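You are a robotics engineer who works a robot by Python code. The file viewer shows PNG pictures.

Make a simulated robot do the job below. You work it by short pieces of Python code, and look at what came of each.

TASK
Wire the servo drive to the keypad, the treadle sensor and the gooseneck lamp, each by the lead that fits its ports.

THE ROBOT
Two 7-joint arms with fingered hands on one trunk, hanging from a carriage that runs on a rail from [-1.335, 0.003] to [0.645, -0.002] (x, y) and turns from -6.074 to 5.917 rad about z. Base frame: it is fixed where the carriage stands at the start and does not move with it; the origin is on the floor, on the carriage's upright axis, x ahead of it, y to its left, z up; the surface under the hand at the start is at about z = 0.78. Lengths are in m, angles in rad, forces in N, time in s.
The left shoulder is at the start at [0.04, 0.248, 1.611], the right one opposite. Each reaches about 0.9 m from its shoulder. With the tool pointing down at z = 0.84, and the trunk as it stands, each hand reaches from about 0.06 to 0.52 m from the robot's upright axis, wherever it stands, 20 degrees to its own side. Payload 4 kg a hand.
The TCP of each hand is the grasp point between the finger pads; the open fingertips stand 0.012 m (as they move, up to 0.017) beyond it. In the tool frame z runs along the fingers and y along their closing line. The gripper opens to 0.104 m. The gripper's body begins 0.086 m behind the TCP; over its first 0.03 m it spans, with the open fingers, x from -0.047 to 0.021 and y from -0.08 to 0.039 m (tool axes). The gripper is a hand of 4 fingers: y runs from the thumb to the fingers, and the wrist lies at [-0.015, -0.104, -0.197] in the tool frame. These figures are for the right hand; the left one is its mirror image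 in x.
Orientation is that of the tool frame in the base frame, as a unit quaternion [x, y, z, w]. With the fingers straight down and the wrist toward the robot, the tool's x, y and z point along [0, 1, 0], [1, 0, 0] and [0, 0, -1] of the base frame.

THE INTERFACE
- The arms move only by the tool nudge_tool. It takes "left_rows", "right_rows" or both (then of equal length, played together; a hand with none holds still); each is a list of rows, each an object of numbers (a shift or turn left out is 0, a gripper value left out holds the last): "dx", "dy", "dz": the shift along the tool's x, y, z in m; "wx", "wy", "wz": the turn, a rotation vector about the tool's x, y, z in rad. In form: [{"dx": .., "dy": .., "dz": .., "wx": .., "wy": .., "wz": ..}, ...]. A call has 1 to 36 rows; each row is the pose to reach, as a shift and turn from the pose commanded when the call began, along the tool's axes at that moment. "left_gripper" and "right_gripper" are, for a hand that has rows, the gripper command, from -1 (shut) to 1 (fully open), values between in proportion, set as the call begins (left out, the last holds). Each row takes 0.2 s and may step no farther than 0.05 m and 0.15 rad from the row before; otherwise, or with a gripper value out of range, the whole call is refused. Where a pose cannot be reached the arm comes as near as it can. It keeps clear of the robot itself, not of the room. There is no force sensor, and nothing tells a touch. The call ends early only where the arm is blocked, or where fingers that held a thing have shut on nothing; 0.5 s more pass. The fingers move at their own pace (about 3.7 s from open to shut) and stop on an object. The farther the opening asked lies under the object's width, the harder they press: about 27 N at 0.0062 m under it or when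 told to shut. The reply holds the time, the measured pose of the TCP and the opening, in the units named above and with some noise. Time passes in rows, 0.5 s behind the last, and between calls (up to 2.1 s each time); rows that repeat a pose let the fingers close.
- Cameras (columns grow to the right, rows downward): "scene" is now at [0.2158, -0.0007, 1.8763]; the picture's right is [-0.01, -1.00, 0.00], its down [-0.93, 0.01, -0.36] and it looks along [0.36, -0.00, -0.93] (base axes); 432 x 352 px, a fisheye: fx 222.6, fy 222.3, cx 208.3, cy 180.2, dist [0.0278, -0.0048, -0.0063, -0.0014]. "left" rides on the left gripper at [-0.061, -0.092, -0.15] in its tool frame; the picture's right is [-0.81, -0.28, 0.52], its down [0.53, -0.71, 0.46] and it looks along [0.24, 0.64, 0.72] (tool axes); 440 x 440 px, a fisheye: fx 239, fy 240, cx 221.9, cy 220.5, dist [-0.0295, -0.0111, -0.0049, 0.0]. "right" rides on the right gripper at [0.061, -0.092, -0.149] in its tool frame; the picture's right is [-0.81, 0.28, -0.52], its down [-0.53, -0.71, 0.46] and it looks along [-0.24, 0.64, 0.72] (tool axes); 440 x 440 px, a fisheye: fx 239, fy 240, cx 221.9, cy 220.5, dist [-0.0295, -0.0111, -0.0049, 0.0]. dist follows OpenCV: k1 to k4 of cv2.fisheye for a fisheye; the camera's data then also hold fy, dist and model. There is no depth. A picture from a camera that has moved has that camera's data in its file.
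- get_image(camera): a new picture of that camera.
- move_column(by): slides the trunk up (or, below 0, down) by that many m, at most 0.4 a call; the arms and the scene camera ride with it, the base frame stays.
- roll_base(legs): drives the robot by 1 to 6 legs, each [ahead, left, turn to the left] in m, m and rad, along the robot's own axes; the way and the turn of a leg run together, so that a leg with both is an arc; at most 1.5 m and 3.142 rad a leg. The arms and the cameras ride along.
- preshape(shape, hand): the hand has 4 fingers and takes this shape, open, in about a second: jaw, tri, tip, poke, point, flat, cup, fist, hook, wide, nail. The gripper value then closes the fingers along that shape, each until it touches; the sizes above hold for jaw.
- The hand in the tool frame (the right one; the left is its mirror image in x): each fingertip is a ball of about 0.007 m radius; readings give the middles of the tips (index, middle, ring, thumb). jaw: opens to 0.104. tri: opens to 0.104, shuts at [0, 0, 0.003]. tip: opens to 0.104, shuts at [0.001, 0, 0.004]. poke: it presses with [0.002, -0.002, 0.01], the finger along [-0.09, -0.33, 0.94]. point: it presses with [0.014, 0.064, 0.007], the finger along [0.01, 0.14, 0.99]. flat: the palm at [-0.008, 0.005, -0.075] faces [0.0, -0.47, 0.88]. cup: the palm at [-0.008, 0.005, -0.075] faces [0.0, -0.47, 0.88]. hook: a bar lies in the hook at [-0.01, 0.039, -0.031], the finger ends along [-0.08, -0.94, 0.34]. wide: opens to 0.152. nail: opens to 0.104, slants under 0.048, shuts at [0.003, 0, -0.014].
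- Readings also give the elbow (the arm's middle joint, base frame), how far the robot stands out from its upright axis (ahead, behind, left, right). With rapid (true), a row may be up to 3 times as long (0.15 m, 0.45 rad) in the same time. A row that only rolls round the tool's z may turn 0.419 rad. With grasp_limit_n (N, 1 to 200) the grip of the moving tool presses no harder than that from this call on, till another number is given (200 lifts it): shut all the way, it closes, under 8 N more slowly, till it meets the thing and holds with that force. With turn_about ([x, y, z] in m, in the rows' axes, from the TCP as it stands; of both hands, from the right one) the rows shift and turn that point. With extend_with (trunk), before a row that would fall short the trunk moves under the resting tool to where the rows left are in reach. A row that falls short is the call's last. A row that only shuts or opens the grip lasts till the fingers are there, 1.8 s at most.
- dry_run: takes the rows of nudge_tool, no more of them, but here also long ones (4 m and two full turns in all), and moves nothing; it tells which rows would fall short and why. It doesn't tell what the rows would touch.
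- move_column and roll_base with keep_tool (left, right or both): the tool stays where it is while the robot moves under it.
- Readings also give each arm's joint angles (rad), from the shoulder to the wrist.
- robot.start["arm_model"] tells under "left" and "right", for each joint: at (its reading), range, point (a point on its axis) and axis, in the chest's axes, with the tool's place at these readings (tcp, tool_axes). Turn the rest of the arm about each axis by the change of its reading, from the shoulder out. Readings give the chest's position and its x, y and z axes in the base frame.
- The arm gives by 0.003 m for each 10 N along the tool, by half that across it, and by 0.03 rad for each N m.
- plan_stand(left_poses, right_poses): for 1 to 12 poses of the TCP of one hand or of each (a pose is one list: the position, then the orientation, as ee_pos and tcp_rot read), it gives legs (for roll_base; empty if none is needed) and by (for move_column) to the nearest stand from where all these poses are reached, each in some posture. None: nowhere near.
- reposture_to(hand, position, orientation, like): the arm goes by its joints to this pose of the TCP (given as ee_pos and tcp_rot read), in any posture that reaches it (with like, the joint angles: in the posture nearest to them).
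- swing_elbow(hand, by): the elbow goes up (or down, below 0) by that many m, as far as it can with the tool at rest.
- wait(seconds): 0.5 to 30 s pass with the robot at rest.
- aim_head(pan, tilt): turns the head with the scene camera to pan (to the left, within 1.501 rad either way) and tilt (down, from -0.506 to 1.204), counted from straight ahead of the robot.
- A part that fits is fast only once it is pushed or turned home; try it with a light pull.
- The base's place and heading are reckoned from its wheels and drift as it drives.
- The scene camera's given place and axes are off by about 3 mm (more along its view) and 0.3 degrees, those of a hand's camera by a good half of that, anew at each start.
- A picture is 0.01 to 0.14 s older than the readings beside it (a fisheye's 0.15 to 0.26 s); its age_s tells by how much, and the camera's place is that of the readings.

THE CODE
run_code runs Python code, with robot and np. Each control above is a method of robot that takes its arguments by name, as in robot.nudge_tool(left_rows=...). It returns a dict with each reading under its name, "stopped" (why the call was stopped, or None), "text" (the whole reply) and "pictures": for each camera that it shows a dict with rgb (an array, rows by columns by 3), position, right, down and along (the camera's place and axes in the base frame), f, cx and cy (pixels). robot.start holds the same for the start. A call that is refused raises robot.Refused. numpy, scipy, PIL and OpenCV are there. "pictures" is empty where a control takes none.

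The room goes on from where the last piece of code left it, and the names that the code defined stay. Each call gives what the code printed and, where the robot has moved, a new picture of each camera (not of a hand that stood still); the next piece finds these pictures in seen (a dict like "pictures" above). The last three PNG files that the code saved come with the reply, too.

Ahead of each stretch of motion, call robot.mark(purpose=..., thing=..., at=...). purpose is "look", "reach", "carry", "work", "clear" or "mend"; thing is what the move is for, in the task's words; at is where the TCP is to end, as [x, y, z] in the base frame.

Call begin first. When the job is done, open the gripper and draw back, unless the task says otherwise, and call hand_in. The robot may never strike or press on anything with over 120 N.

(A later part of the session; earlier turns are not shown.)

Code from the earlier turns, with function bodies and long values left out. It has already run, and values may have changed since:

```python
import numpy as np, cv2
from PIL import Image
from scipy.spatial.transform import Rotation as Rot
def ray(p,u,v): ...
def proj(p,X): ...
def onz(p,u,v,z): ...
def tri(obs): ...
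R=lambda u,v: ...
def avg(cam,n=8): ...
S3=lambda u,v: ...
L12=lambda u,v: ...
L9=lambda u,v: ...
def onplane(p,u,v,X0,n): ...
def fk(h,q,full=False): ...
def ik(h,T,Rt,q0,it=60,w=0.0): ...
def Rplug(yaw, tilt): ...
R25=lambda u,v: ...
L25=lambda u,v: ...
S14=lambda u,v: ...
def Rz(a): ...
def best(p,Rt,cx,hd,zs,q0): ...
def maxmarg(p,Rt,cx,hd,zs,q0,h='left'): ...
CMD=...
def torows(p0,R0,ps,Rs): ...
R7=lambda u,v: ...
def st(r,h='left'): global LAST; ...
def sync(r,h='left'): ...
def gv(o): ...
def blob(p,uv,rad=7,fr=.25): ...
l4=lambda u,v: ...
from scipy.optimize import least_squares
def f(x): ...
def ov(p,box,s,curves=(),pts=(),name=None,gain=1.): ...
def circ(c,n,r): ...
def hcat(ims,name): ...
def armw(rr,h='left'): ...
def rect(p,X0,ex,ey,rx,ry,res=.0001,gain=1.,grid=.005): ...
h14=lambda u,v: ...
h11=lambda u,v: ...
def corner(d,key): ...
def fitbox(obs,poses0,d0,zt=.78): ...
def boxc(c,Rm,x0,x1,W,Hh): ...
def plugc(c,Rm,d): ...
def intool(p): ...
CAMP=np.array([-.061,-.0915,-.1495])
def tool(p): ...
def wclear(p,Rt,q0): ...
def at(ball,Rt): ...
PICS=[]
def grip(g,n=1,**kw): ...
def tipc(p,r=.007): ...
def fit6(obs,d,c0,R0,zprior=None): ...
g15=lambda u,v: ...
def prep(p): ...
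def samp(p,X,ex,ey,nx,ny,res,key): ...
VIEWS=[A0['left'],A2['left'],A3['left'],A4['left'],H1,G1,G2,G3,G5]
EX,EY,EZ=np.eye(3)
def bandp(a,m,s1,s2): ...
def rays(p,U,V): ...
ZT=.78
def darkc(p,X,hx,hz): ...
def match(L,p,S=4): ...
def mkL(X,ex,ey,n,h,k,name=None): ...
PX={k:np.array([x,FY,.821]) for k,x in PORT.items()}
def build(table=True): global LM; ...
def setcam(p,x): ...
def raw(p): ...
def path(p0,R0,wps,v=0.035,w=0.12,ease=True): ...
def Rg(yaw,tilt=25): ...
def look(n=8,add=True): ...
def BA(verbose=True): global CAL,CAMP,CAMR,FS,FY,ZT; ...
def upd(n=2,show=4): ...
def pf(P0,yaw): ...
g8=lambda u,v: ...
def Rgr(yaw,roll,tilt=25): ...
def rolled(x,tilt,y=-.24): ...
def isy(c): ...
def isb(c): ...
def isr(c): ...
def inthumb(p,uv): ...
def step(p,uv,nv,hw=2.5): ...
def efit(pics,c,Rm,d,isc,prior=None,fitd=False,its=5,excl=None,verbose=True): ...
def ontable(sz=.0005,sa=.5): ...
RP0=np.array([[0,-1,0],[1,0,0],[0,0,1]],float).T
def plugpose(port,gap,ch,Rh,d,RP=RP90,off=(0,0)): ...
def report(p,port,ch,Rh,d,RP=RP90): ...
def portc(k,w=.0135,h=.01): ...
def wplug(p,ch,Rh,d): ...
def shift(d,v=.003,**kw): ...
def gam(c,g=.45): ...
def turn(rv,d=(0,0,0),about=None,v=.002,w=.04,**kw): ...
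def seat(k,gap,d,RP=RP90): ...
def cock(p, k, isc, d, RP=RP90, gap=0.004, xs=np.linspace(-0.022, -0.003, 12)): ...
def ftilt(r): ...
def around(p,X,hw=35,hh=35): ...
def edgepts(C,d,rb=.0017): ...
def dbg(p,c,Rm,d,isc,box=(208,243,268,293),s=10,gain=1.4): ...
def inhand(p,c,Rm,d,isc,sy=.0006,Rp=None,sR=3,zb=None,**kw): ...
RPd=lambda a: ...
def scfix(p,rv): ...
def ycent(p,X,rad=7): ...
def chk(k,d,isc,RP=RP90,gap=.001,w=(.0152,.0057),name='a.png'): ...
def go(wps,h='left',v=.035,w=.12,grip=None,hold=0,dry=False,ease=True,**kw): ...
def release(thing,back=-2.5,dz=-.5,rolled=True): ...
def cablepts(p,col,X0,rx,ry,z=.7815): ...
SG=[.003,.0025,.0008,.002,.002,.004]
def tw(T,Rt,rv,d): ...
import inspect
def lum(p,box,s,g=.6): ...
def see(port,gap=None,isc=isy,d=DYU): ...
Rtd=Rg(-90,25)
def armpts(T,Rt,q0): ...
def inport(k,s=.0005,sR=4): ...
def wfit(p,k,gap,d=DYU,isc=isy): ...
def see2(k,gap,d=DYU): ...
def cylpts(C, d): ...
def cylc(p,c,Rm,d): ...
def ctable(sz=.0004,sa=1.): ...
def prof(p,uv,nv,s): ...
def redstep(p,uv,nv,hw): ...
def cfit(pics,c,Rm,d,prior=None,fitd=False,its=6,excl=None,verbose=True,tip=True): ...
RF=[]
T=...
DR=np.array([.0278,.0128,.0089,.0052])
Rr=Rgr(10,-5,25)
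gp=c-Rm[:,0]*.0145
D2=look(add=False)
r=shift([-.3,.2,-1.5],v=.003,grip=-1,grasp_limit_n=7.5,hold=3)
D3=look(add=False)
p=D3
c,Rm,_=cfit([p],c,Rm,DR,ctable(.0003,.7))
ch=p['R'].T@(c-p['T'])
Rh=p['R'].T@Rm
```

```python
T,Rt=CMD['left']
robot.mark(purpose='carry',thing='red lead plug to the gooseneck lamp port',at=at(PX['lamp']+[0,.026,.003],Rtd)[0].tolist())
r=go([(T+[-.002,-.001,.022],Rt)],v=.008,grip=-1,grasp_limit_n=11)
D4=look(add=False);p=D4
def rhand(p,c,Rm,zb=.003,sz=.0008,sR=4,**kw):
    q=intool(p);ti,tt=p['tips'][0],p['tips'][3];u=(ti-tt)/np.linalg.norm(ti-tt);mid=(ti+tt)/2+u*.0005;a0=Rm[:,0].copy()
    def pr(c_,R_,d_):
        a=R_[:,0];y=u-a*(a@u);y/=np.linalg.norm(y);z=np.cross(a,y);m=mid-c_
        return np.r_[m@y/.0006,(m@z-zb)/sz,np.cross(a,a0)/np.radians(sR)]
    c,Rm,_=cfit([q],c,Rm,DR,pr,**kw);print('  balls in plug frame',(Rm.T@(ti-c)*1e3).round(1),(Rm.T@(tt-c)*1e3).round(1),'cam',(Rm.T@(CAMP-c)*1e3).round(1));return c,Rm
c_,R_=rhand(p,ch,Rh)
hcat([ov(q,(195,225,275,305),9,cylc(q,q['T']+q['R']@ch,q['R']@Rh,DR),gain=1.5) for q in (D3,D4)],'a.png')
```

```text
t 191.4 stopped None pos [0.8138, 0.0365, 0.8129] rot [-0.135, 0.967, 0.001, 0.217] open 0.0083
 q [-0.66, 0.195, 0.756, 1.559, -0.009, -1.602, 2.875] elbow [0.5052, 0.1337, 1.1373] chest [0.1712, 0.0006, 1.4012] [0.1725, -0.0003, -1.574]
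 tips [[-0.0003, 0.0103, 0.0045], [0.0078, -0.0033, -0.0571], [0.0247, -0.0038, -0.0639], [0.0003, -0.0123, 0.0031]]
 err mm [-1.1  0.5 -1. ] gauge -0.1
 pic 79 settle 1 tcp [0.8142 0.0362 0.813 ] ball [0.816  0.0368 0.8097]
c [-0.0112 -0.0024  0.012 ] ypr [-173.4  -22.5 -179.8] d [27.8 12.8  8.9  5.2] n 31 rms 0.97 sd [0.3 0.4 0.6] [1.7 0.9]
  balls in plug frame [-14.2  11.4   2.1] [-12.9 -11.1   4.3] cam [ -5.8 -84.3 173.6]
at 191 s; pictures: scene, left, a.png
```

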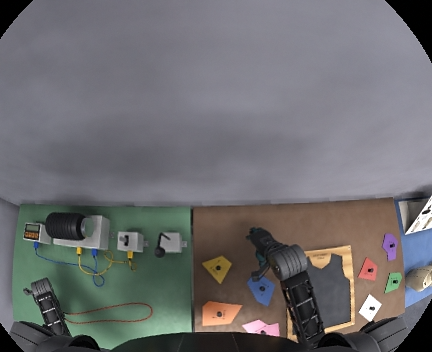

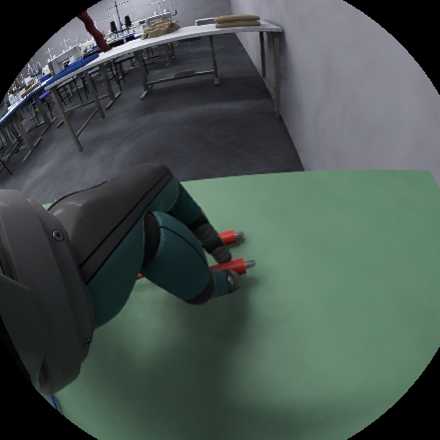

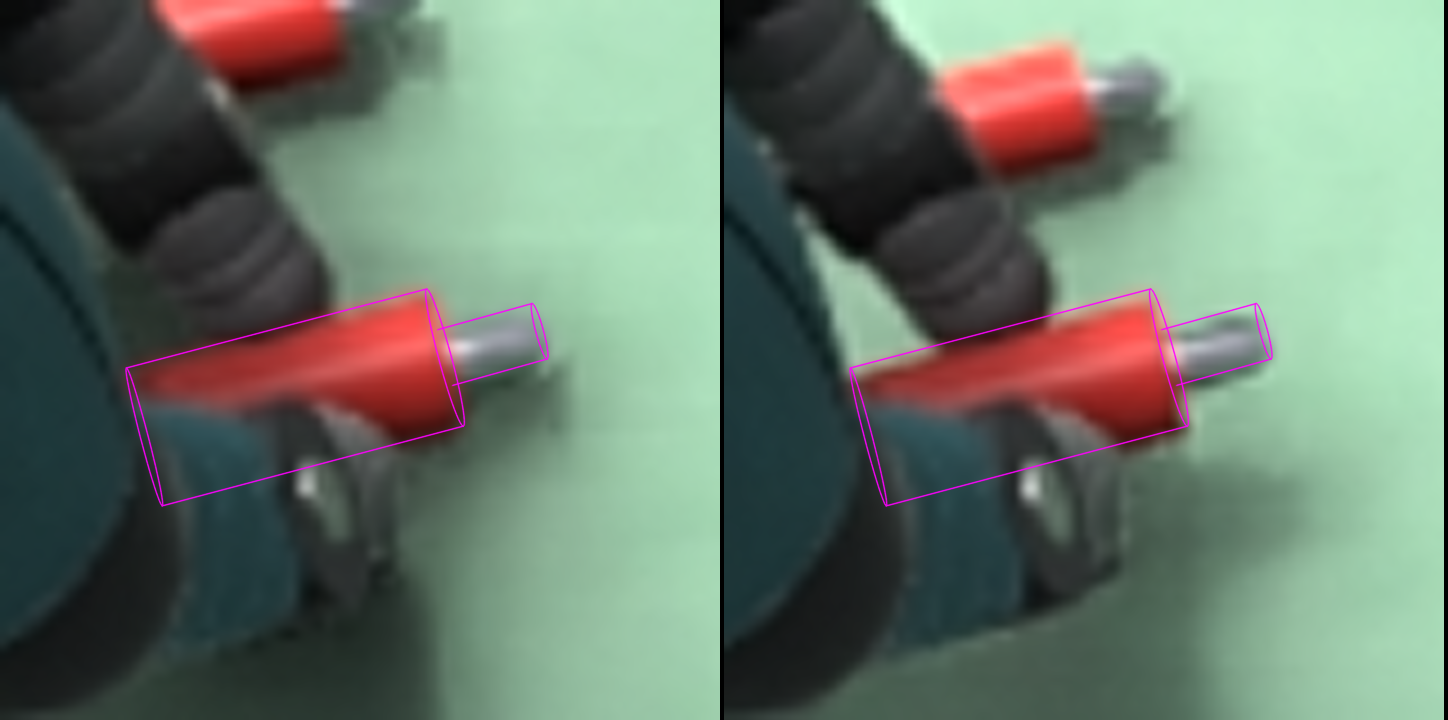

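```python
chT,RhT=ch.copy(),Rh.copy()
pre=plugpose('lamp',.03,ch,Rh,[0,0,0,DR[2]],RP=RPd(0) if False else RP0,off=(0,.005))
print(Rot.from_matrix(pre[1]@Rtd.T).as_rotvec(degrees=True))
r=go([at([.785,.02,.855],Rgr(2,-5,25)),at([.60,-.055,.875],Rgr(-40,-5,25)),at([.39,-.13,.86],Rgr(-80,-5,25)),pre],v=[.016,.03,.03,.018],w=.1)
D5=look();D5['sg']=SG;upd(2,1);CMD['left']=(D5['T'],D5['R']);p=D5
c_,R_=rhand(p,ch,Rh)
DRt=[0,0,0,DR[2]]
report(p,'lamp',c_,R_,DRt,RP0)
bx=around(p,PX['lamp']+[0,.025,0],55,35)
hcat([ov(p,bx,7,gain=1.3),ov(p,bx,7,[circ(PX['lamp'],[0,1,0],.0035)]+cylc(p,p['T']+p['R']@c_,p['R']@R_,DR),gain=1.3)],'b.png')
RC=avg('right',16);prep(RC);print(RC['position']-PX['lamp'])
ov(RC,around(RC,PX['lamp']+[0,.025,0],40,40),9,[circ(PX['lamp'],[0,1,0],.0035)]+cylc(RC,p['T']+p['R']@c_,p['R']@R_,DR),gain=1.5,name='c.png');
```

```text
[-0.1246  4.9383 -1.3881]
t 197.3 stopped None pos [0.3056, -0.2004, 0.8364] rot [0.665, 0.715, -0.165, 0.139] open 0.0095
 q [-0.635, 0.11, -0.709, 1.887, -1.018, -1.56, 2.616] elbow [0.434, 0.1353, 1.1266] chest [0.1713, 0.0005, 1.4018] [0.1725, -0.0003, -1.574]
 tips [[-0.0003, 0.0103, 0.0045], [0.0078, -0.0033, -0.0571], [0.0247, -0.0038, -0.0639], [-0.0009, -0.0135, 0.0026]]
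 err mm [ 1.1 -0.9  0.7] gauge 0.0
 pic 80 settle 4 tcp [ 0.3052 -0.199   0.8364] ball [ 0.3054 -0.2009  0.8331]
med err face 0.138 table 0.105 CAL [-0.7 -2.4 -0.8  1.3  2.3  4.5] sd [0.4 0.3 0.3 0.7 0.6 0.7 0.3 0.8 0.3] FY,FS,ZT [-0.2556 -0.0048  0.779 ]
68 [-0.7 -0.6  0.  -0.   0.1  3.5] ee [ 0.4 -1.4 -0. ] n 4 0
{'key': [0.9429, -0.257, 0.8238], 'dL': [0.7683, -0.2562, 0.8244], 'dT': [0.6934, -0.2558, 0.8243], 'dK': [0.6185, -0.2554, 0.8241], 'tre': [0.4642, -0.2547, 0.8241], 'lamp': [0.3019, -0.2539, 0.8238]}
c [-0.0114 -0.0025  0.0118] ypr [-175.9  -22.3 -178.7] d [27.8 12.8  8.9  5.2] n 31 rms 0.7 sd [0.3 0.4 0.6] [1.6 0.9]
  balls in plug frame [-13.9  12.1   1.9] [-12.5 -11.6   5.1] cam [ -8.9 -83.7 173.4]
  tip-port mm [ 0.75 29.96  7.23] ang(x,y,z) deg [-2.6  0.   0.1]
[-0.2512  0.0745  0.2658]
at 197 s; pictures: scene, left, b.png, c.png
```

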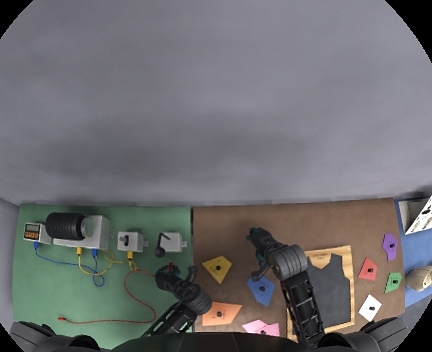

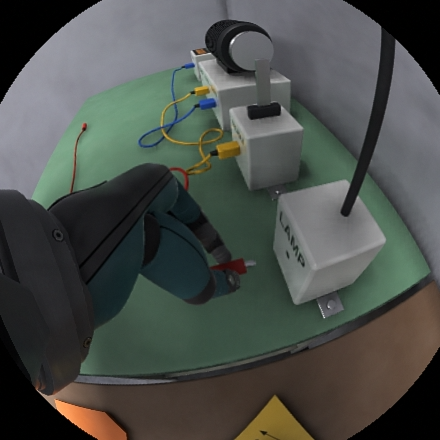

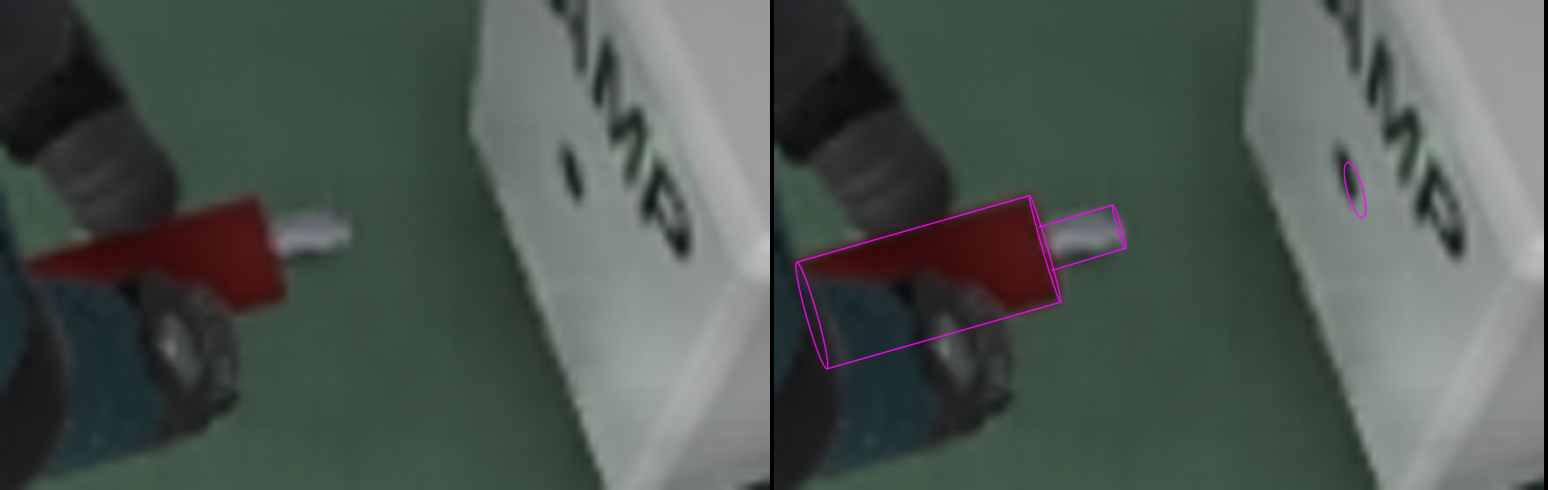

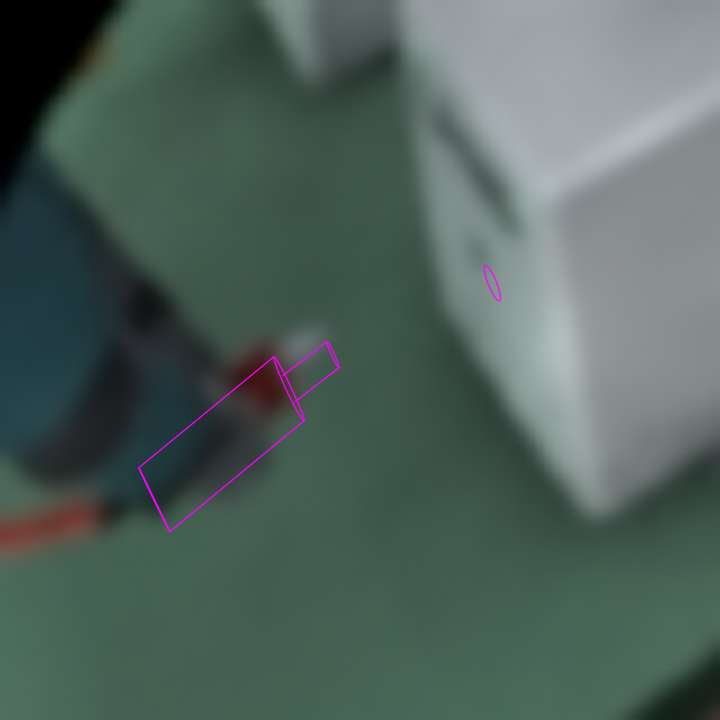

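```python
L=[]
for i,p in enumerate(PICS):
    v=p['position']-PX['lamp'];d=np.linalg.norm(v);uv=proj(p,PX['lamp'])
    if np.hypot(*(uv-220))<235 and 8<uv[0]<432 and 8<uv[1]<432: L.append((round(v[1]/d**3,1),i,(v*1e3).round(0).tolist(),uv.round(0).tolist()))
L=sorted(L,reverse=True)[:8];[print('  ',l) for l in L]
hcat([rect(PICS[l[1]],PX['lamp'],[-1,0,0],[0,0,1],(-.02,.02),(-.015,.03),res=.0002,gain=1.2,grid=.005) for l in L],'a.png')
```

```text
   (np.float64(6.4), 80, [-83.0, 55.0, 180.0], [288.0, 257.0])
   (np.float64(2.1), 13, [295.0, 78.0, 130.0], [256.0, 346.0])
   (np.float64(1.8), 12, [326.0, 80.0, 118.0], [291.0, 300.0])
   (np.float64(1.4), 26, [325.0, 80.0, 186.0], [275.0, 357.0])
   (np.float64(1.4), 14, [296.0, 49.0, 135.0], [256.0, 349.0])
   (np.float64(1.2), 15, [296.0, 43.0, 136.0], [252.0, 350.0])
   (np.float64(1.1), 17, [297.0, 38.0, 135.0], [250.0, 350.0])
   (np.float64(1.1), 16, [297.0, 41.0, 135.0], [251.0, 350.0])
at 197 s; pictures: a.png
```

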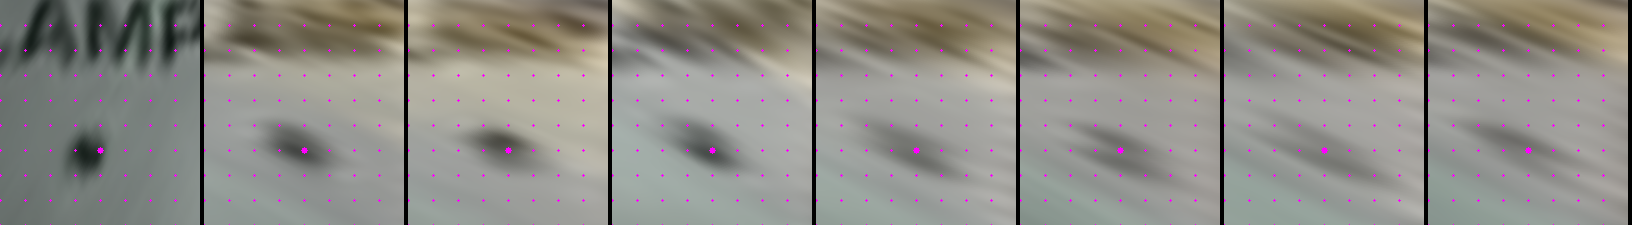

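```python
VIEWS[:]=[v for v in VIEWS if v is not D5]
setcam(D5,np.r_[(D5['ee']-D5['T0'])/2,0,0,0]);CMD['left']=(D5['T'],D5['R'])
def blob(p,uv,r=5,dark=True,it=3):
    im=p['f32']@np.array([.299,.587,.114],np.float32);uv=np.array(uv,float)
    for _ in range(it):
        ys,xs=np.mgrid[int(uv[1])-r-3:int(uv[1])+r+5,int(uv[0])-r-3:int(uv[0])+r+5];v=im[ys,xs];d=np.hypot(xs-uv[0],ys-uv[1])
        ring=(d>r-.5)&(d<r+1);A=np.c_[np.ones(ring.sum()),xs[ring]-uv[0],ys[ring]-uv[1]]
        k=least_squares(lambda k:A@k-v[ring],[np.median(v[ring]),0,0],loss='cauchy',f_scale=2).x
        e=(k[0]+k[1]*(xs-uv[0])+k[2]*(ys-uv[1])-v)*(1 if dark else -1)*(d<r);w=np.clip(e-.2*e.max(),0,None)
        uv=np.array([(w*xs).sum(),(w*ys).sum()])/w.sum()
    return uv
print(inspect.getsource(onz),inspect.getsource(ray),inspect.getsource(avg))
uv=blob(D5,proj(D5,np.array([.3046,-.2539,.8233])));print(uv)
```

```text
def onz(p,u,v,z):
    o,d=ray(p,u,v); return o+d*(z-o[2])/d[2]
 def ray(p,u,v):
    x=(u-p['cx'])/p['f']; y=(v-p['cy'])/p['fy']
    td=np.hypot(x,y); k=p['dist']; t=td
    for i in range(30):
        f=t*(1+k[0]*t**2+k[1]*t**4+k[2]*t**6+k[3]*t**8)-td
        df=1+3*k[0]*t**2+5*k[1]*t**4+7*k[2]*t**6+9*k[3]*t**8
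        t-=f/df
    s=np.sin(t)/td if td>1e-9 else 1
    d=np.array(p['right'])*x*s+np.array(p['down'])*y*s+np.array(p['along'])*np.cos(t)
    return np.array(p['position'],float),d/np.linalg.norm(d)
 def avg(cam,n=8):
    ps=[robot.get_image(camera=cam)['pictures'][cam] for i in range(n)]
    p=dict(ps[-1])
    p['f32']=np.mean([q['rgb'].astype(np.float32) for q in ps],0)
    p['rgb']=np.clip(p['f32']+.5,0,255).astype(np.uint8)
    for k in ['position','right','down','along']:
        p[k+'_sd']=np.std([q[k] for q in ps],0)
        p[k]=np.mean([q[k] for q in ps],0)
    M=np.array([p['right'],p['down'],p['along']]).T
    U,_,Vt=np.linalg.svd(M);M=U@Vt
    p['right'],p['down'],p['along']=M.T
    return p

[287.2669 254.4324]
at 197 s; pictures: none, as the robot has not moved
```

```python
PL=onz(D5,*uv,.8241);PX['lamp']=PL;print(PL)
def anchor(q,X,uv):
    q=dict(q);o,d=ray(q,*uv);t=(X-o)/np.linalg.norm(X-o);Q=Rot.from_rotvec(np.cross(d,t)).as_matrix()
    for k in('right','down','along'):q[k]=Q@q[k]
    return q
RC=avg('right',30)
u2=blob(RC,proj(RC,PL)+[-1,-2],r=4);print(u2,proj(RC,PL))
RA=anchor(RC,PL,u2)
tw_=D5['T']+D5['R']@(c_+R_[:,0]*.0045)
t1=blob(D5,proj(D5,tw_),r=7,dark=False);t2=blob(RA,proj(RA,tw_),r=5,dark=False)
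print(t1,proj(D5,tw_),t2,proj(RA,tw_))
report(D5,'lamp',c_,R_,DRt,RP0);report(D5,'lamp',chT,RhT,DRt,RP0)
hcat([ov(RA,around(RA,PL+[0,.025,0],28,22),14,cu,gain=1.6) for cu in ([],[circ(PL,[0,1,0],.0035)]+cylc(RA,D5['T']+D5['R']@c_,D5['R']@R_,DR))],'c.png')
hcat([lum(q,(226,250,262,280),14,g=.6) for q in (D3,D4,D5)],'a.png')
```

```text
[ 0.3048 -0.2537  0.8241]
[58.1239 98.8183] [ 56.5648 104.8003]
[249.7538 263.0379] [249.5859 263.4507] [ 36.2696 113.7463] [ 38.3728 109.2579]
  tip-port mm [-1.35 29.64  6.91] ang(x,y,z) deg [-2.6  0.  -0.1]
  tip-port mm [-0.16 29.53  5.85] ang(x,y,z) deg [ 0.2  0.  -0. ]
at 197 s; pictures: c.png, a.png
```

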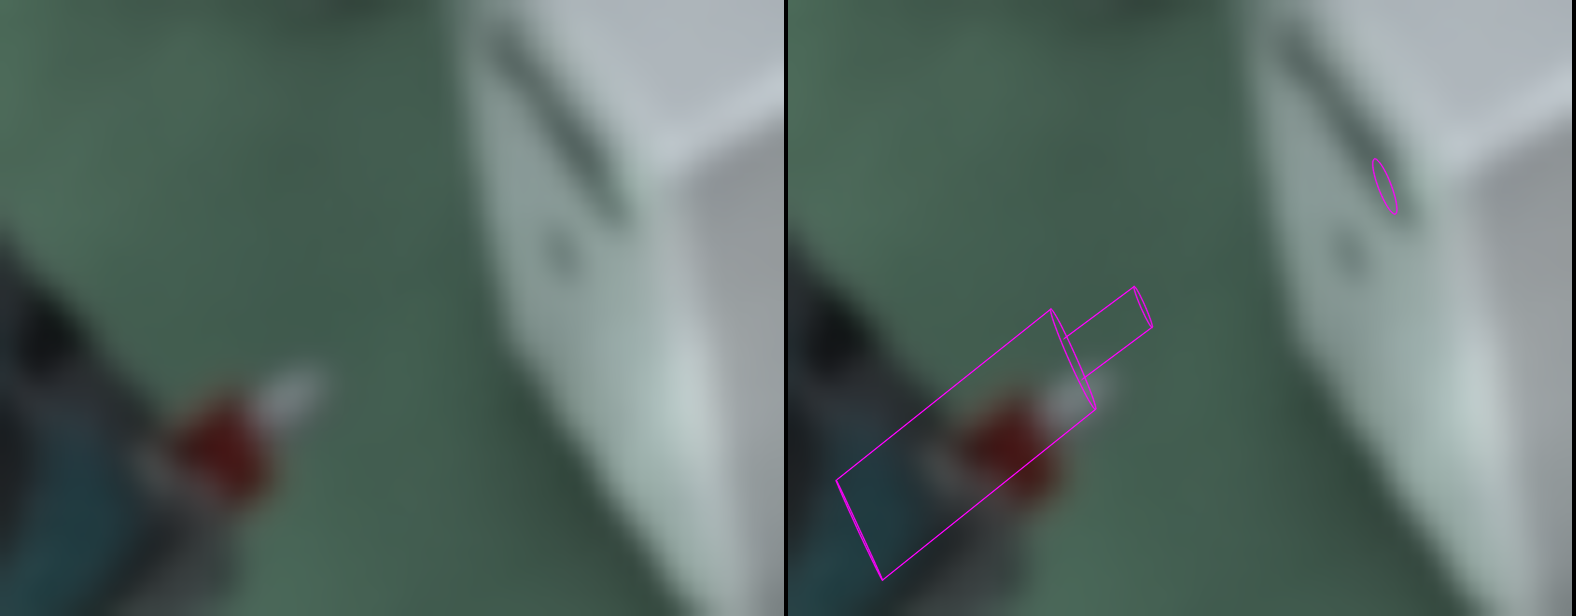

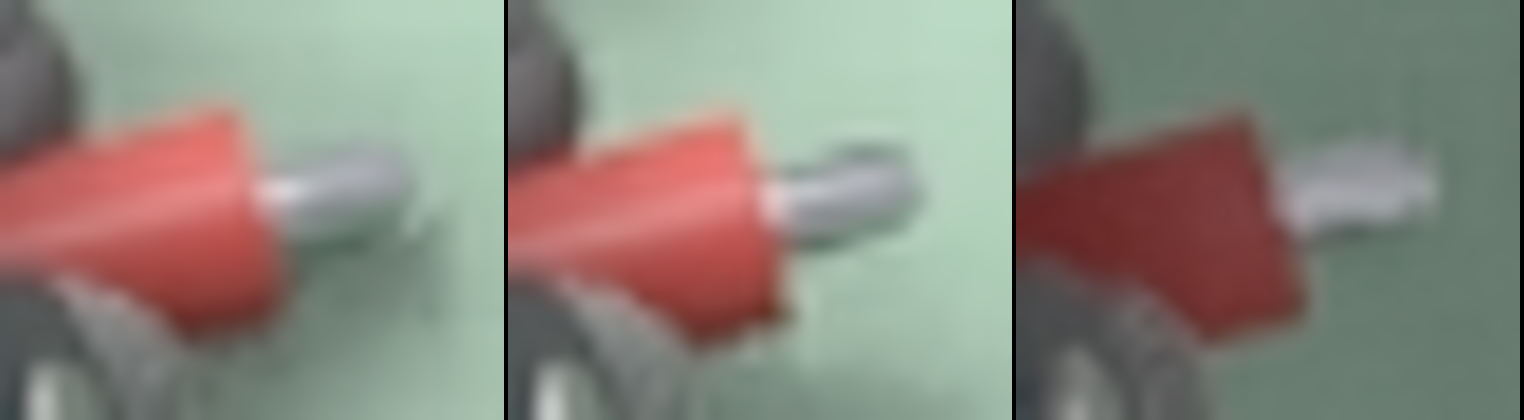

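```python
def gblob(p,uv,rx=3,ry=3):
    im=p['f32']@np.array([.299,.587,.114],np.float32);u,v=np.round(uv).astype(int)
    ys,xs=np.mgrid[v-ry:v+ry+1,u-rx:u+rx+1];z=im[ys,xs].ravel();x=xs.ravel()-uv[0];y=ys.ravel()-uv[1]
    def f(k):
        a=(x-k[0])*np.cos(k[4])+(y-k[1])*np.sin(k[4]);b=-(x-k[0])*np.sin(k[4])+(y-k[1])*np.cos(k[4])
        A=np.c_[np.exp(-a*a/2/k[2]**2-b*b/2/k[3]**2),np.ones_like(x),x,y,x*x,x*y];return np.r_[A@np.linalg.lstsq(A,z,rcond=None)[0]-z,(k[2]-.9)*8,(k[3]-1.4)*8,(k[4]+.35)*8]
    k=least_squares(f,[0,0,.9,1.4,-.35]).x;return np.array(uv)+k[:2]
u2=gblob(RC,np.array([55.6,103.8]),2,3);print(u2)
RA=anchor(RC,PL,u2);print(t2,proj(RA,tw_))
X,e=tri([(D5,*t1),(RA,*t2)]);print('tri-model mm',((X-tw_)*1e3).round(2),e,'tri-port',((X-PL)*1e3).round(2))
hcat([ov(RA,around(RA,PL+[0,.025,0],28,22),14,cu,gain=1.6) for cu in ([circ(PL,[0,1,0],.0035)]+cylc(RA,D5['T']+D5['R']@c_,D5['R']@R_,DR),)],'c.png')
```

```text
[ 55.6239 103.7755]
[ 36.2696 113.7463] [ 36.0506 114.3739]
tri-model mm [-0.24 -0.32  1.14] [np.float64(0.00022552334298200032), np.float64(0.00022552334298200425)] tri-port [-1.59 33.72  7.86]
at 197 s; pictures: c.png
```

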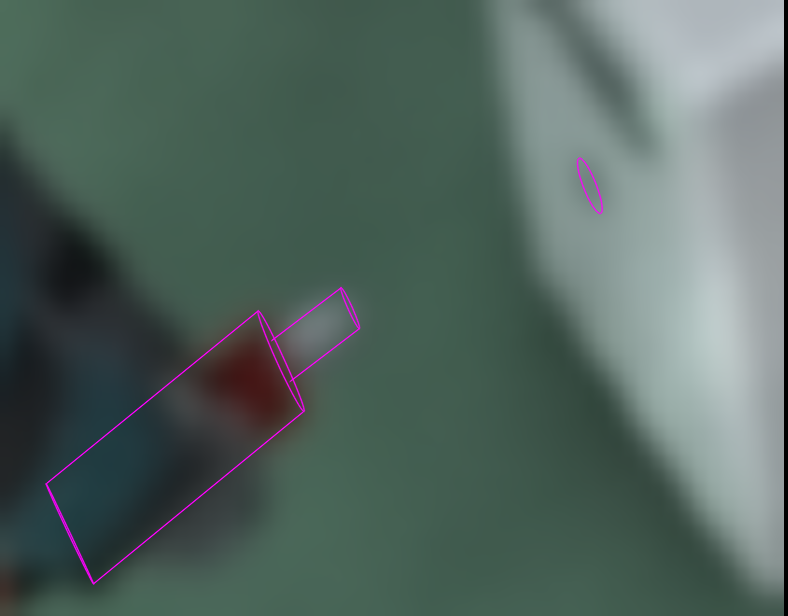

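```python
ch,Rh=c_,R_
tgt=plugpose('lamp',.004,ch,Rh,DRt,RP=Rot.from_rotvec(np.radians([-1,0,1])).as_matrix()@RP0,off=(0,-.0003))
r=go([tgt],v=.01,w=.05,hold=1)
def seer(k,gap=None,tip=True,right=True):
    p=look(add=False);setcam(p,np.r_[(p['ee']-p['T0'])/2,0,0,0]);CMD['left']=(p['T'],p['R'])
    c_,R_=rhand(p,ch,Rh,tip=tip)
    e=report(p,k,c_,R_,DRt,RP0)
    bx=around(p,PX[k]+[0,.012,0],36,26);ax=[circ(PX[k],[0,1,0],.0035),[PX[k],PX[k]+[0,.045,0]]]
    hcat([ov(p,bx,10,gain=1.4),ov(p,bx,10,ax+cylc(p,p['T']+p['R']@c_,p['R']@R_,DR),gain=1.4)],'b.png')
    if right:
        q=avg('right',24)
        for kk in('position','right','down','along'):q[kk]=RA[kk]
        hcat([ov(q,around(q,PL+[0,.012,0],24,18),14,cu,gain=1.6) for cu in ([],ax+cylc(q,p['T']+p['R']@c_,p['R']@R_,DR))],'c.png');p['rc']=q
    return p,c_,R_
D6,c_,R_=seer('lamp')
```

```text
t 198.8 stopped None pos [0.3062, -0.2267, 0.8298] rot [0.659, 0.725, -0.154, 0.131] open 0.0095
 q [-0.559, 0.077, -0.674, 1.841, -0.96, -1.578, 2.567] elbow [0.428, 0.1117, 1.1127] chest [0.1727, -0.0002, 1.4008] [0.1725, -0.0003, -1.574]
 tips [[-0.0003, 0.0103, 0.0045], [0.0078, -0.0033, -0.0571], [0.0247, -0.0038, -0.0639], [-0.0009, -0.0135, 0.0026]]
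 err mm [-0.1 -1.2 -0.1] gauge -0.1
 pic 81 settle 1 tcp [ 0.3065 -0.2272  0.8294] ball [ 0.3068 -0.229   0.826 ]
c [-0.0117 -0.0027  0.0116] ypr [-175.2  -20.9 -179. ] d [27.8 12.8  8.9  5.2] n 30 rms 0.58 sd [0.3 0.4 0.6] [1.6 0.9]
  balls in plug frame [-14.1  12.    2. ] [-12.4 -11.6   5.1] cam [ -4.1 -83.7 173.2]
  tip-port mm [-0.16  2.36 -0.12] ang(x,y,z) deg [-2.3  0.   0.2]
at 199 s; pictures: scene, left, b.png, c.png
```

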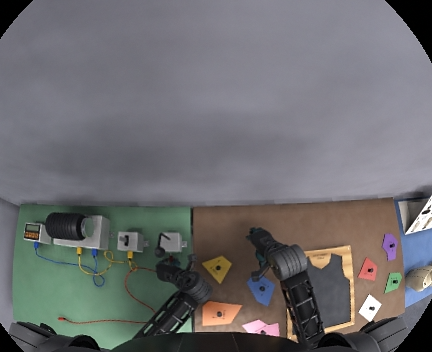

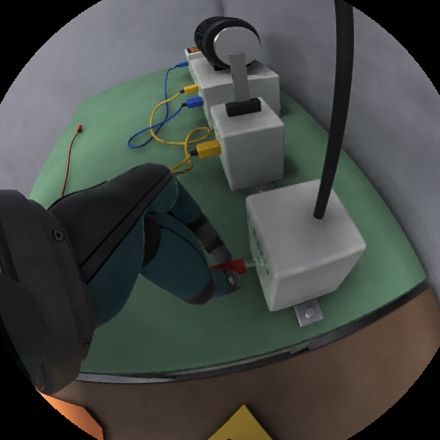

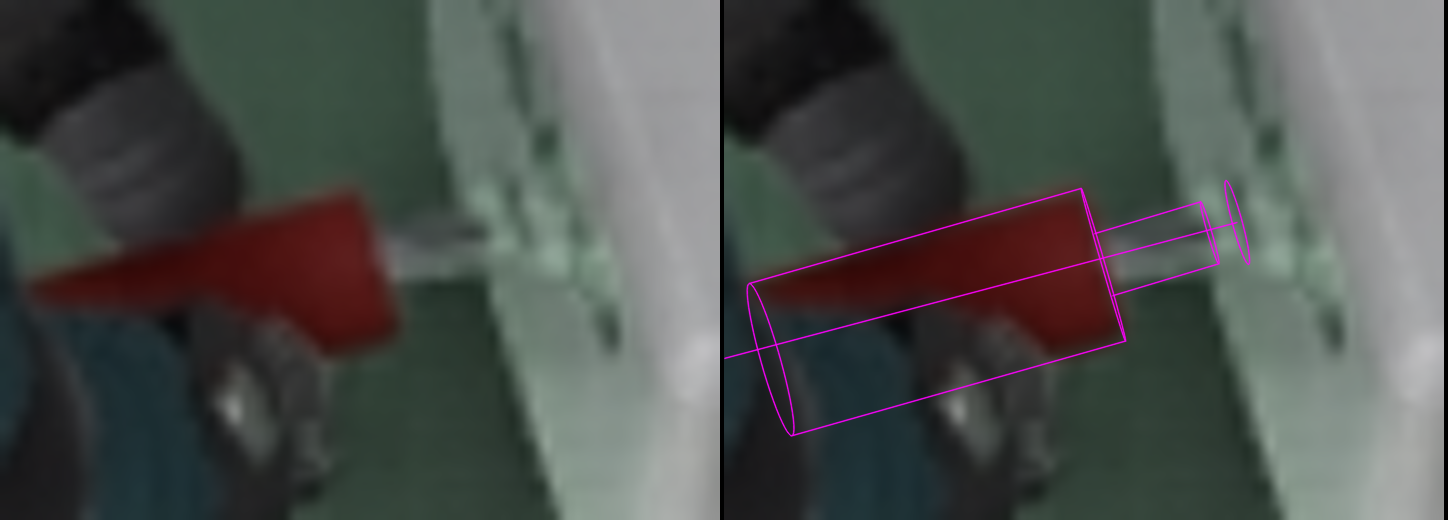

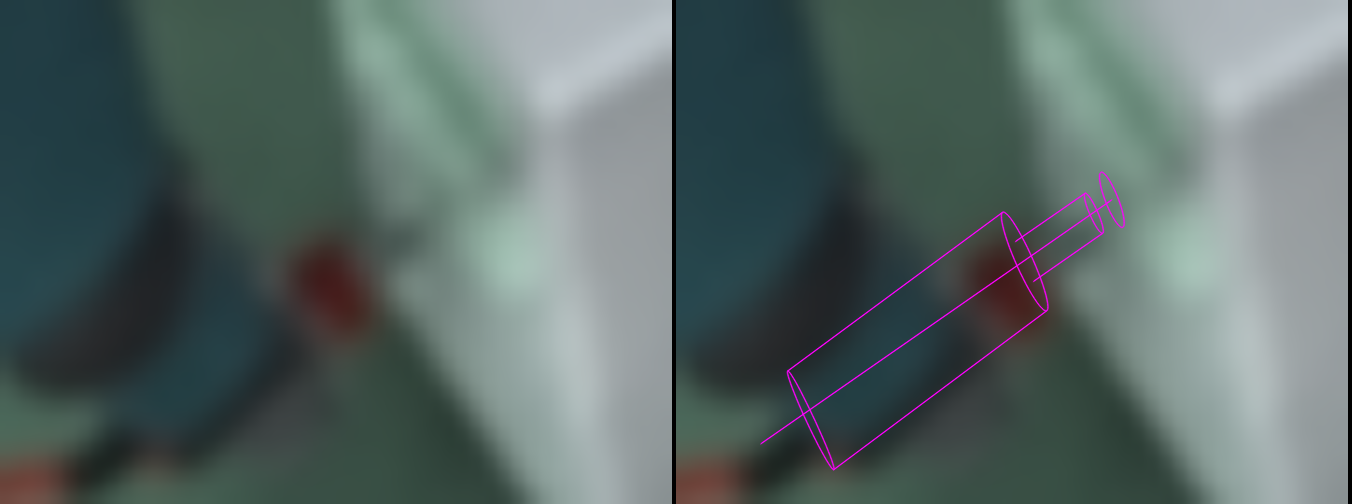

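```python
def reg(pa,pb,X,ex,ey,hx,hy,res=.0003):
    # pixel shift in pb of the patch around X, relative to where pa's patch predicts it
    xs=np.arange(-hx,hx,res);ys=np.arange(-hy,hy,res);G=X+xs[None,:,None]*np.array(ex)+ys[:,None,None]*np.array(ey)
    g=lambda p:cv2.GaussianBlur(p['f32']@np.array([.299,.587,.114],np.float32),(0,0),.7)
    ia,ib=g(pa),g(pb);ua=proj(pa,G).astype(np.float32);ub=proj(pb,G).astype(np.float32)
    from scipy.ndimage import map_coordinates as mc
    A=mc(ia,[ua[...,1],ua[...,0]],order=1).ravel();A=(A-A.mean())/A.std()
    def f(k):
        B=mc(ib,[ub[...,1]+k[1],ub[...,0]+k[0]],order=1).ravel().astype(float);return (B-B.mean())/B.std()-A
    from scipy.optimize import minimize
    s=minimize(lambda k:np.mean(f(k)**2),[0,0],method='Nelder-Mead',options=dict(initial_simplex=[[0,0],[1,0],[0,1]],xatol=.01));return s.x.round(2),round(1-s.fun/2,3)
top=onz(D5,313,270,.865);neck=onz(D5,346,213,.865);tab=onz(D5,330,306,.781);top2=onz(D5,279,198,.865);print(top,top2,neck,tab)
FE=[(top,EX,EY,.007,.007),(top2,EX,EY,.007,.007),(neck,EX,EY,.006,.006),(tab,EX,EY,.009,.014),(PL+[0,0,.024],EX,EZ,.024,.008)]
for fe in FE:print(reg(D5,D6,*fe),reg(RA,D6['rc'],*fe))
def redc(q,X,r=7):
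    u,v=np.round(proj(q,X)).astype(int);ys,xs=np.mgrid[v-r:v+r+1,u-r:u+r+1];im=q['f32'][ys,xs];w=np.clip(im[...,0]-im[...,1],0,None);return np.array([(w*xs).sum(),(w*ys).sum()])/w.sum()-proj(q,X)
for p,q in((D5,RA),(D6,D6['rc'])):print(redc(q,p['T']+p['R']@(ch-Rh[:,0]*.004)))
```

```text
[ 0.2692 -0.2531  0.865 ] [ 0.3333 -0.2538  0.865 ] [ 0.3029 -0.2993  0.865 ] [ 0.2566 -0.288   0.781 ]
(array([ 5.36, -3.27]), np.float64(0.866)) (array([1.11, 0.34]), np.float64(0.949))
(array([ 1.51, -2.42]), np.float64(0.943)) (array([0.06, 0.47]), np.float64(0.997))
(array([ 0.02, -2.02]), np.float64(0.98)) (array([ 0.04, -0.02]), np.float64(1.0))
(array([ 0.33, -1.14]), np.float64(0.923)) (array([0.16, 0.2 ]), np.float64(0.969))
(array([ 0.19, -1.6 ]), np.float64(0.537)) (array([3.  , 3.88]), np.float64(0.793))
[ 0.1667 -0.1683]
[1.2085 0.5988]
at 199 s; pictures: none, as the robot has not moved
```

```python
HM=np.zeros((440,440),np.uint8);cv2.circle(HM,(220,220),225,255,-1)
cv2.fillPoly(HM,[np.array([(0,175),(45,185),(135,152),(172,155),(205,200),(236,240),(262,252),(264,275),(250,300),(205,315),(150,300),(105,325),(85,400),(40,440),(0,440)],np.int32)],0)
HM[:8]=0;HM[-8:]=0;HM[:,:8]=0;HM[:,-8:]=0
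def gray(p):
    g=np.log(p['f32']@np.array([.299,.587,.114],np.float32)+12);g=cv2.GaussianBlur(g,(0,0),.7)-cv2.GaussianBlur(g,(0,0),6);return np.clip(128+g*150,0,255).astype(np.uint8)
def relpose(pa,pb,name=None,apply=True):
    A,B=gray(pa),gray(pb);f0=cv2.goodFeaturesToTrack(A,250,.004,7,mask=HM,blockSize=5)
    g=[]
    for u in f0[:,0]:
        o,d=ray(pa,*u);X=o+d*(min((.82-o[2])/d[2],1.) if d[2]<-.05 else 1.);g.append(proj(pb,X))
    kw=dict(winSize=(9,9),criteria=(3,40,.005),flags=cv2.OPTFLOW_USE_INITIAL_FLOW)
    f1,s1,e1=cv2.calcOpticalFlowPyrLK(A,B,f0,np.array(g,np.float32)[:,None].copy(),maxLevel=2,**kw)
    f2,s2,_=cv2.calcOpticalFlowPyrLK(B,A,f1,f0.copy(),maxLevel=0,**kw)
    ok=(s1[:,0]>0)&(s2[:,0]>0)&(np.linalg.norm(f2-f0,axis=2)[:,0]<.15)
    for i in np.where(ok)[0]:
        u=np.round(f1[i,0]).astype(int)
        if not(0<=u[0]<440 and 0<=u[1]<440 and HM[u[1],u[0]]):ok[i]=False;continue
        a=cv2.getRectSubPix(A,(9,9),tuple(map(float,f0[i,0])));b=cv2.getRectSubPix(B,(9,9),tuple(map(float,f1[i,0])));ok[i]=np.corrcoef(a.ravel(),b.ravel())[0,1]>.9
    da=np.array([ray(pa,*u)[1] for u in f0[ok,0]]);setcam(pb,np.zeros(6));db=np.array([ray(pb,*u)[1] for u in f1[ok,0]]);mu=np.r_[(pb['ee']-pb['T0'])/2,0,0,0]
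    def f(x):
        Q=Rot.from_rotvec(x[3:]).as_matrix();t=pb['T0']+x[:3]+Q@pb['R0']@CAMP-pa['position'];n=np.cross(t,da);n/=np.linalg.norm(n,axis=1)[:,None]
        e=(n*(db@Q.T)).sum(1)*239/.2;return np.r_[np.sign(e)*np.sqrt(2*np.log1p(e**2/2)),(x-mu)/([.0012]*3+[.004]*3)]
    s=least_squares(f,mu,x_scale=[.001]*3+[.004]*3);sd=np.sqrt(np.diag(np.linalg.inv(s.jac.T@s.jac)))
    print('  relpose n',ok.sum(),'corr',(s.x*1e3).round(1),'prior',(mu[:3]*1e3).round(1),'sd',(sd*1e3).round(2),'med',np.median(np.abs(s.fun[:-6])).round(2))
    setcam(pb,s.x if apply else mu)
    if name:
        im=cv2.resize(pb['rgb'],None,fx=2,fy=2).copy()
        for a,b,e in zip(f0[ok,0],f1[ok,0],s.fun):cv2.line(im,tuple((a*2).astype(int).tolist()),tuple((b*2).astype(int).tolist()),(0,255,255) if abs(e)<1.5 else (255,0,0),1)
        Image.fromarray(im).save(name)
relpose(D5,D6,'a.png');CMD['left']=(D6['T'],D6['R'])
report(D6,'lamp',c_,R_,DRt,RP0);report(D6,'lamp',ch,Rh,DRt,RP0)
for fe in FE[2:]:print(reg(D5,D6,*fe))
```

```text
relpose n 61 corr [-0.9  0.5 -0.9  2.2 -0.  -1.1] prior [-0.2  0.3  0.2] sd [0.1  1.17 0.3  1.28 0.35 0.82] med 0.66
  tip-port mm [-0.87  2.62 -1.24] ang(x,y,z) deg [-2.1  0.   0.2]
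  tip-port mm [-0.64  2.78 -1.72] ang(x,y,z) deg [-0.8  0.   0.8]
(array([-0.03, -0.03]), np.float64(0.98))
(array([-0.04,  0.01]), np.float64(0.921))
(array([0.23, 0.12]), np.float64(0.537))
at 199 s; pictures: a.png
```

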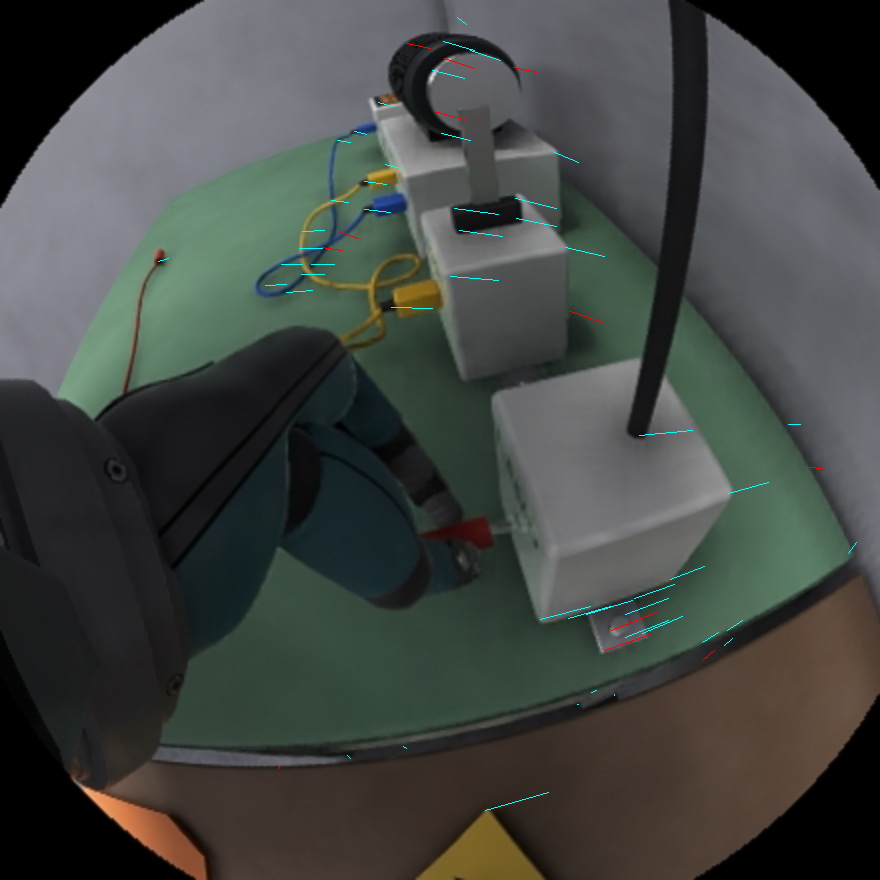

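```python
T,Rt=CMD['left']
robot.mark(purpose='work',thing='red lead plug into the gooseneck lamp port',at=(T+[0,-.012,.001]).tolist())
r=shift([1.0,-2.0,1.5],v=.002)
def seer(k,ref,tip=True,right=False):
    p=look(add=False);relpose(ref,p);CMD['left']=(p['T'],p['R'])
    c_,R_=rhand(p,ch,Rh,tip=tip)
    e=report(p,k,c_,R_,DRt,RP0)
    bx=around(p,PX[k]+[0,.012,0],36,26);ax=[circ(PX[k],[0,1,0],.0035),[PX[k],PX[k]+[0,.045,0]]]
    hcat([ov(p,bx,10,gain=1.4),ov(p,bx,10,ax+cylc(p,p['T']+p['R']@c_,p['R']@R_,DR),gain=1.4)],'b.png')
    if right:
        q=avg('right',24)
        for kk in('position','right','down','along'):q[kk]=RA[kk]
        hcat([ov(q,around(q,PL+[0,.012,0],24,18),14,cu,gain=1.6) for cu in ([],ax+cylc(q,p['T']+p['R']@c_,p['R']@R_,DR))],'c.png');p['rc']=q
    return p,c_,R_
D7,c_,R_=seer('lamp',D5,tip=False,right=True)
```

```text
t 199.8 stopped None pos [0.3072, -0.2289, 0.8305] rot [0.659, 0.724, -0.154, 0.13] open 0.0095
 q [-0.559, 0.077, -0.672, 1.847, -0.96, -1.58, 2.564] elbow [0.4272, 0.1061, 1.1133] chest [0.1727, -0.0003, 1.4008] [0.1725, -0.0003, -1.574]
 tips [[-0.0003, 0.0103, 0.0045], [0.0078, -0.0033, -0.0571], [0.0247, -0.0038, -0.0639], [-0.0009, -0.0135, 0.0026]]
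 err mm [ 0.5 -0.2  0.5] gauge 0.0
 pic 82 settle 5 tcp [ 0.3062 -0.2264  0.8295] ball [ 0.3065 -0.2282  0.8261]
  relpose n 67 corr [ 0.3 -1.2  0.2  0.5 -0.9 -3.5] prior [ 0.5 -1.2  0.5] sd [0.12 1.18 0.27 1.27 0.47 1.01] med 1.0
c [-0.0116 -0.0027  0.0116] ypr [-175.3  -21.4 -179. ] d [27.8 12.8  8.9  5.2] n 22 rms 0.53 sd [0.5 0.5 0.8] [2.7 1.5]
  balls in plug frame [-14.1  12.    1.9] [-12.4 -11.6   5.1] cam [ -5.6 -83.7 173.3]
  tip-port mm [ 0.04  1.78 -0.11] ang(x,y,z) deg [-1.8  0.   0.3]
at 200 s; pictures: scene, b.png, c.png
```

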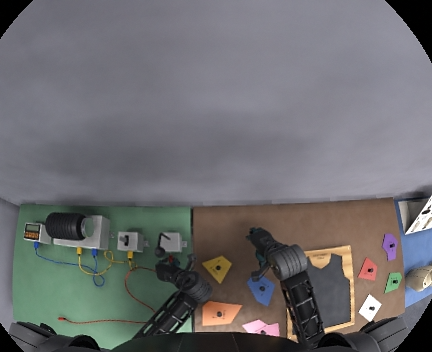

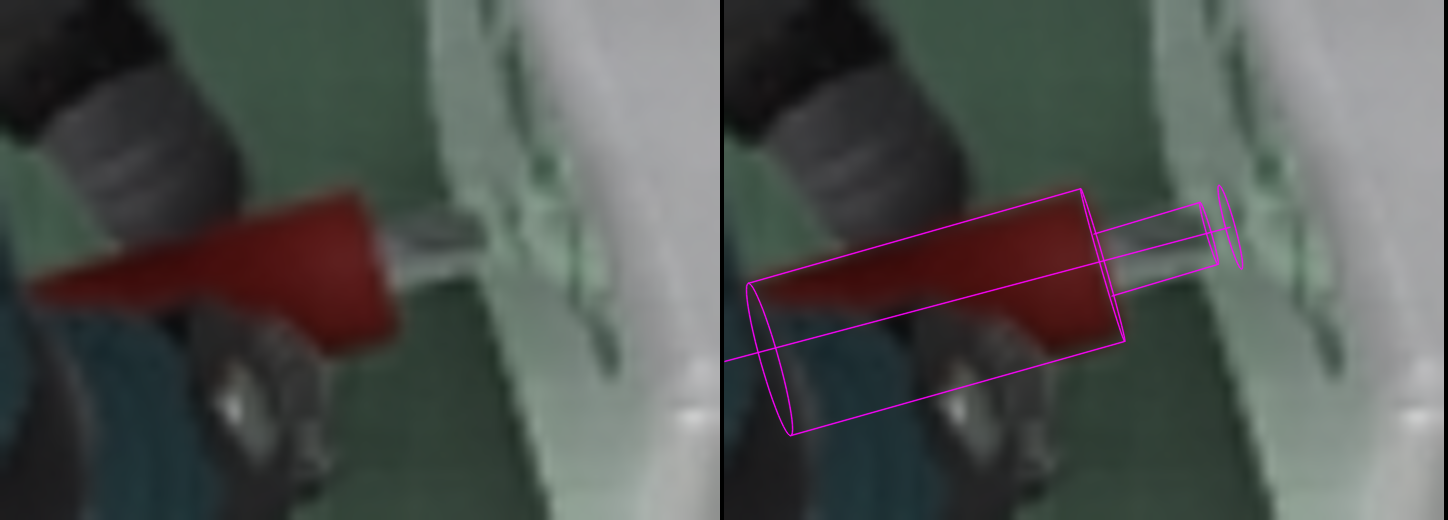

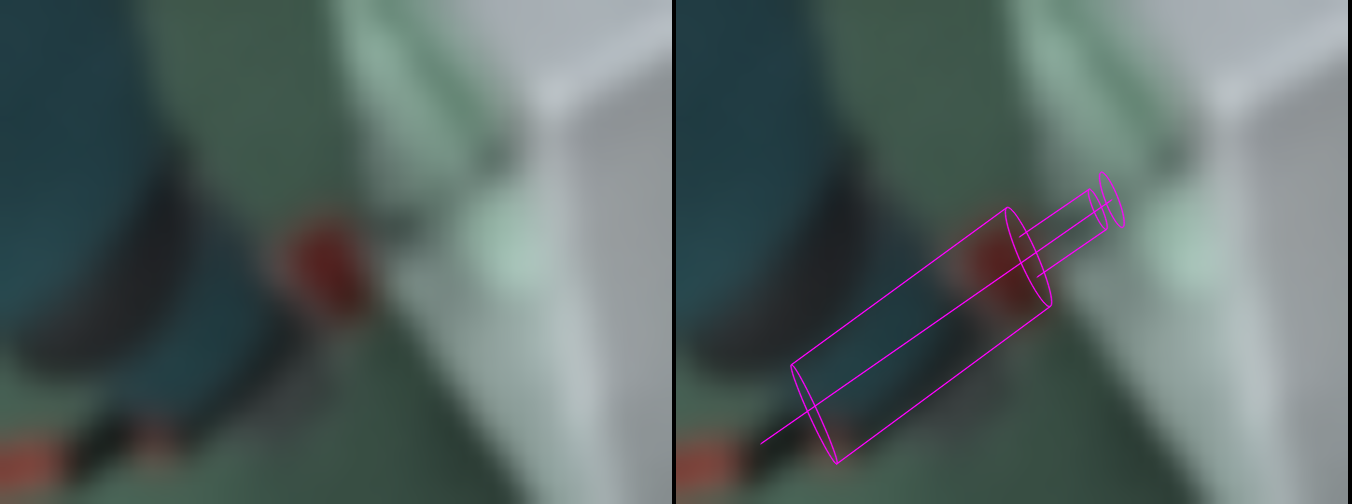

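```python
ch,Rh=c_,R_
r=shift([0,-8,0],v=.005)
D8,c_,R_=seer('lamp',D5,tip=False,right=True)
```

```text
t 201.0 stopped None pos [0.3073, -0.2341, 0.8296] rot [0.66, 0.725, -0.153, 0.129] open 0.008
 q [-0.545, 0.07, -0.663, 1.84, -0.953, -1.58, 2.55] elbow [0.4256, 0.1074, 1.1097] chest [0.1727, 0.0001, 1.4008] [0.1725, -0.0003, -1.574]
 tips [[-0.0003, 0.0103, 0.0045], [0.0089, -0.0033, -0.0574], [0.025, -0.0034, -0.0646], [0.0015, -0.011, 0.0014]]
 err mm [ 0.7  1.5 -0.2] gauge -0.5
 pic 83 settle 1 tcp [ 0.3072 -0.2348  0.8298] ball [ 0.3074 -0.2366  0.8264]
  relpose n 54 corr [ 0.6  0.5 -0.4  2.5 -0.7 -0.9] prior [ 0.1  0.4 -0.1] sd [0.14 1.18 0.26 1.33 0.53 1.03] med 0.9
c [-0.0097 -0.0026  0.0116] ypr [-172.7  -21.7 -179.9] d [27.8 12.8  8.9  5.2] n 20 rms 0.69 sd [0.5 0.5 0.8] [2.9 1.6]
  balls in plug frame [-12.8  11.6   2.5] [-13.1  -9.7   5.8] cam [ -1.  -83.7 173.9]
  tip-port mm [ 0.78 -3.17 -1.33] ang(x,y,z) deg [-1.3  0.  -2. ]
at 201 s; pictures: scene, left, b.png, c.png
```

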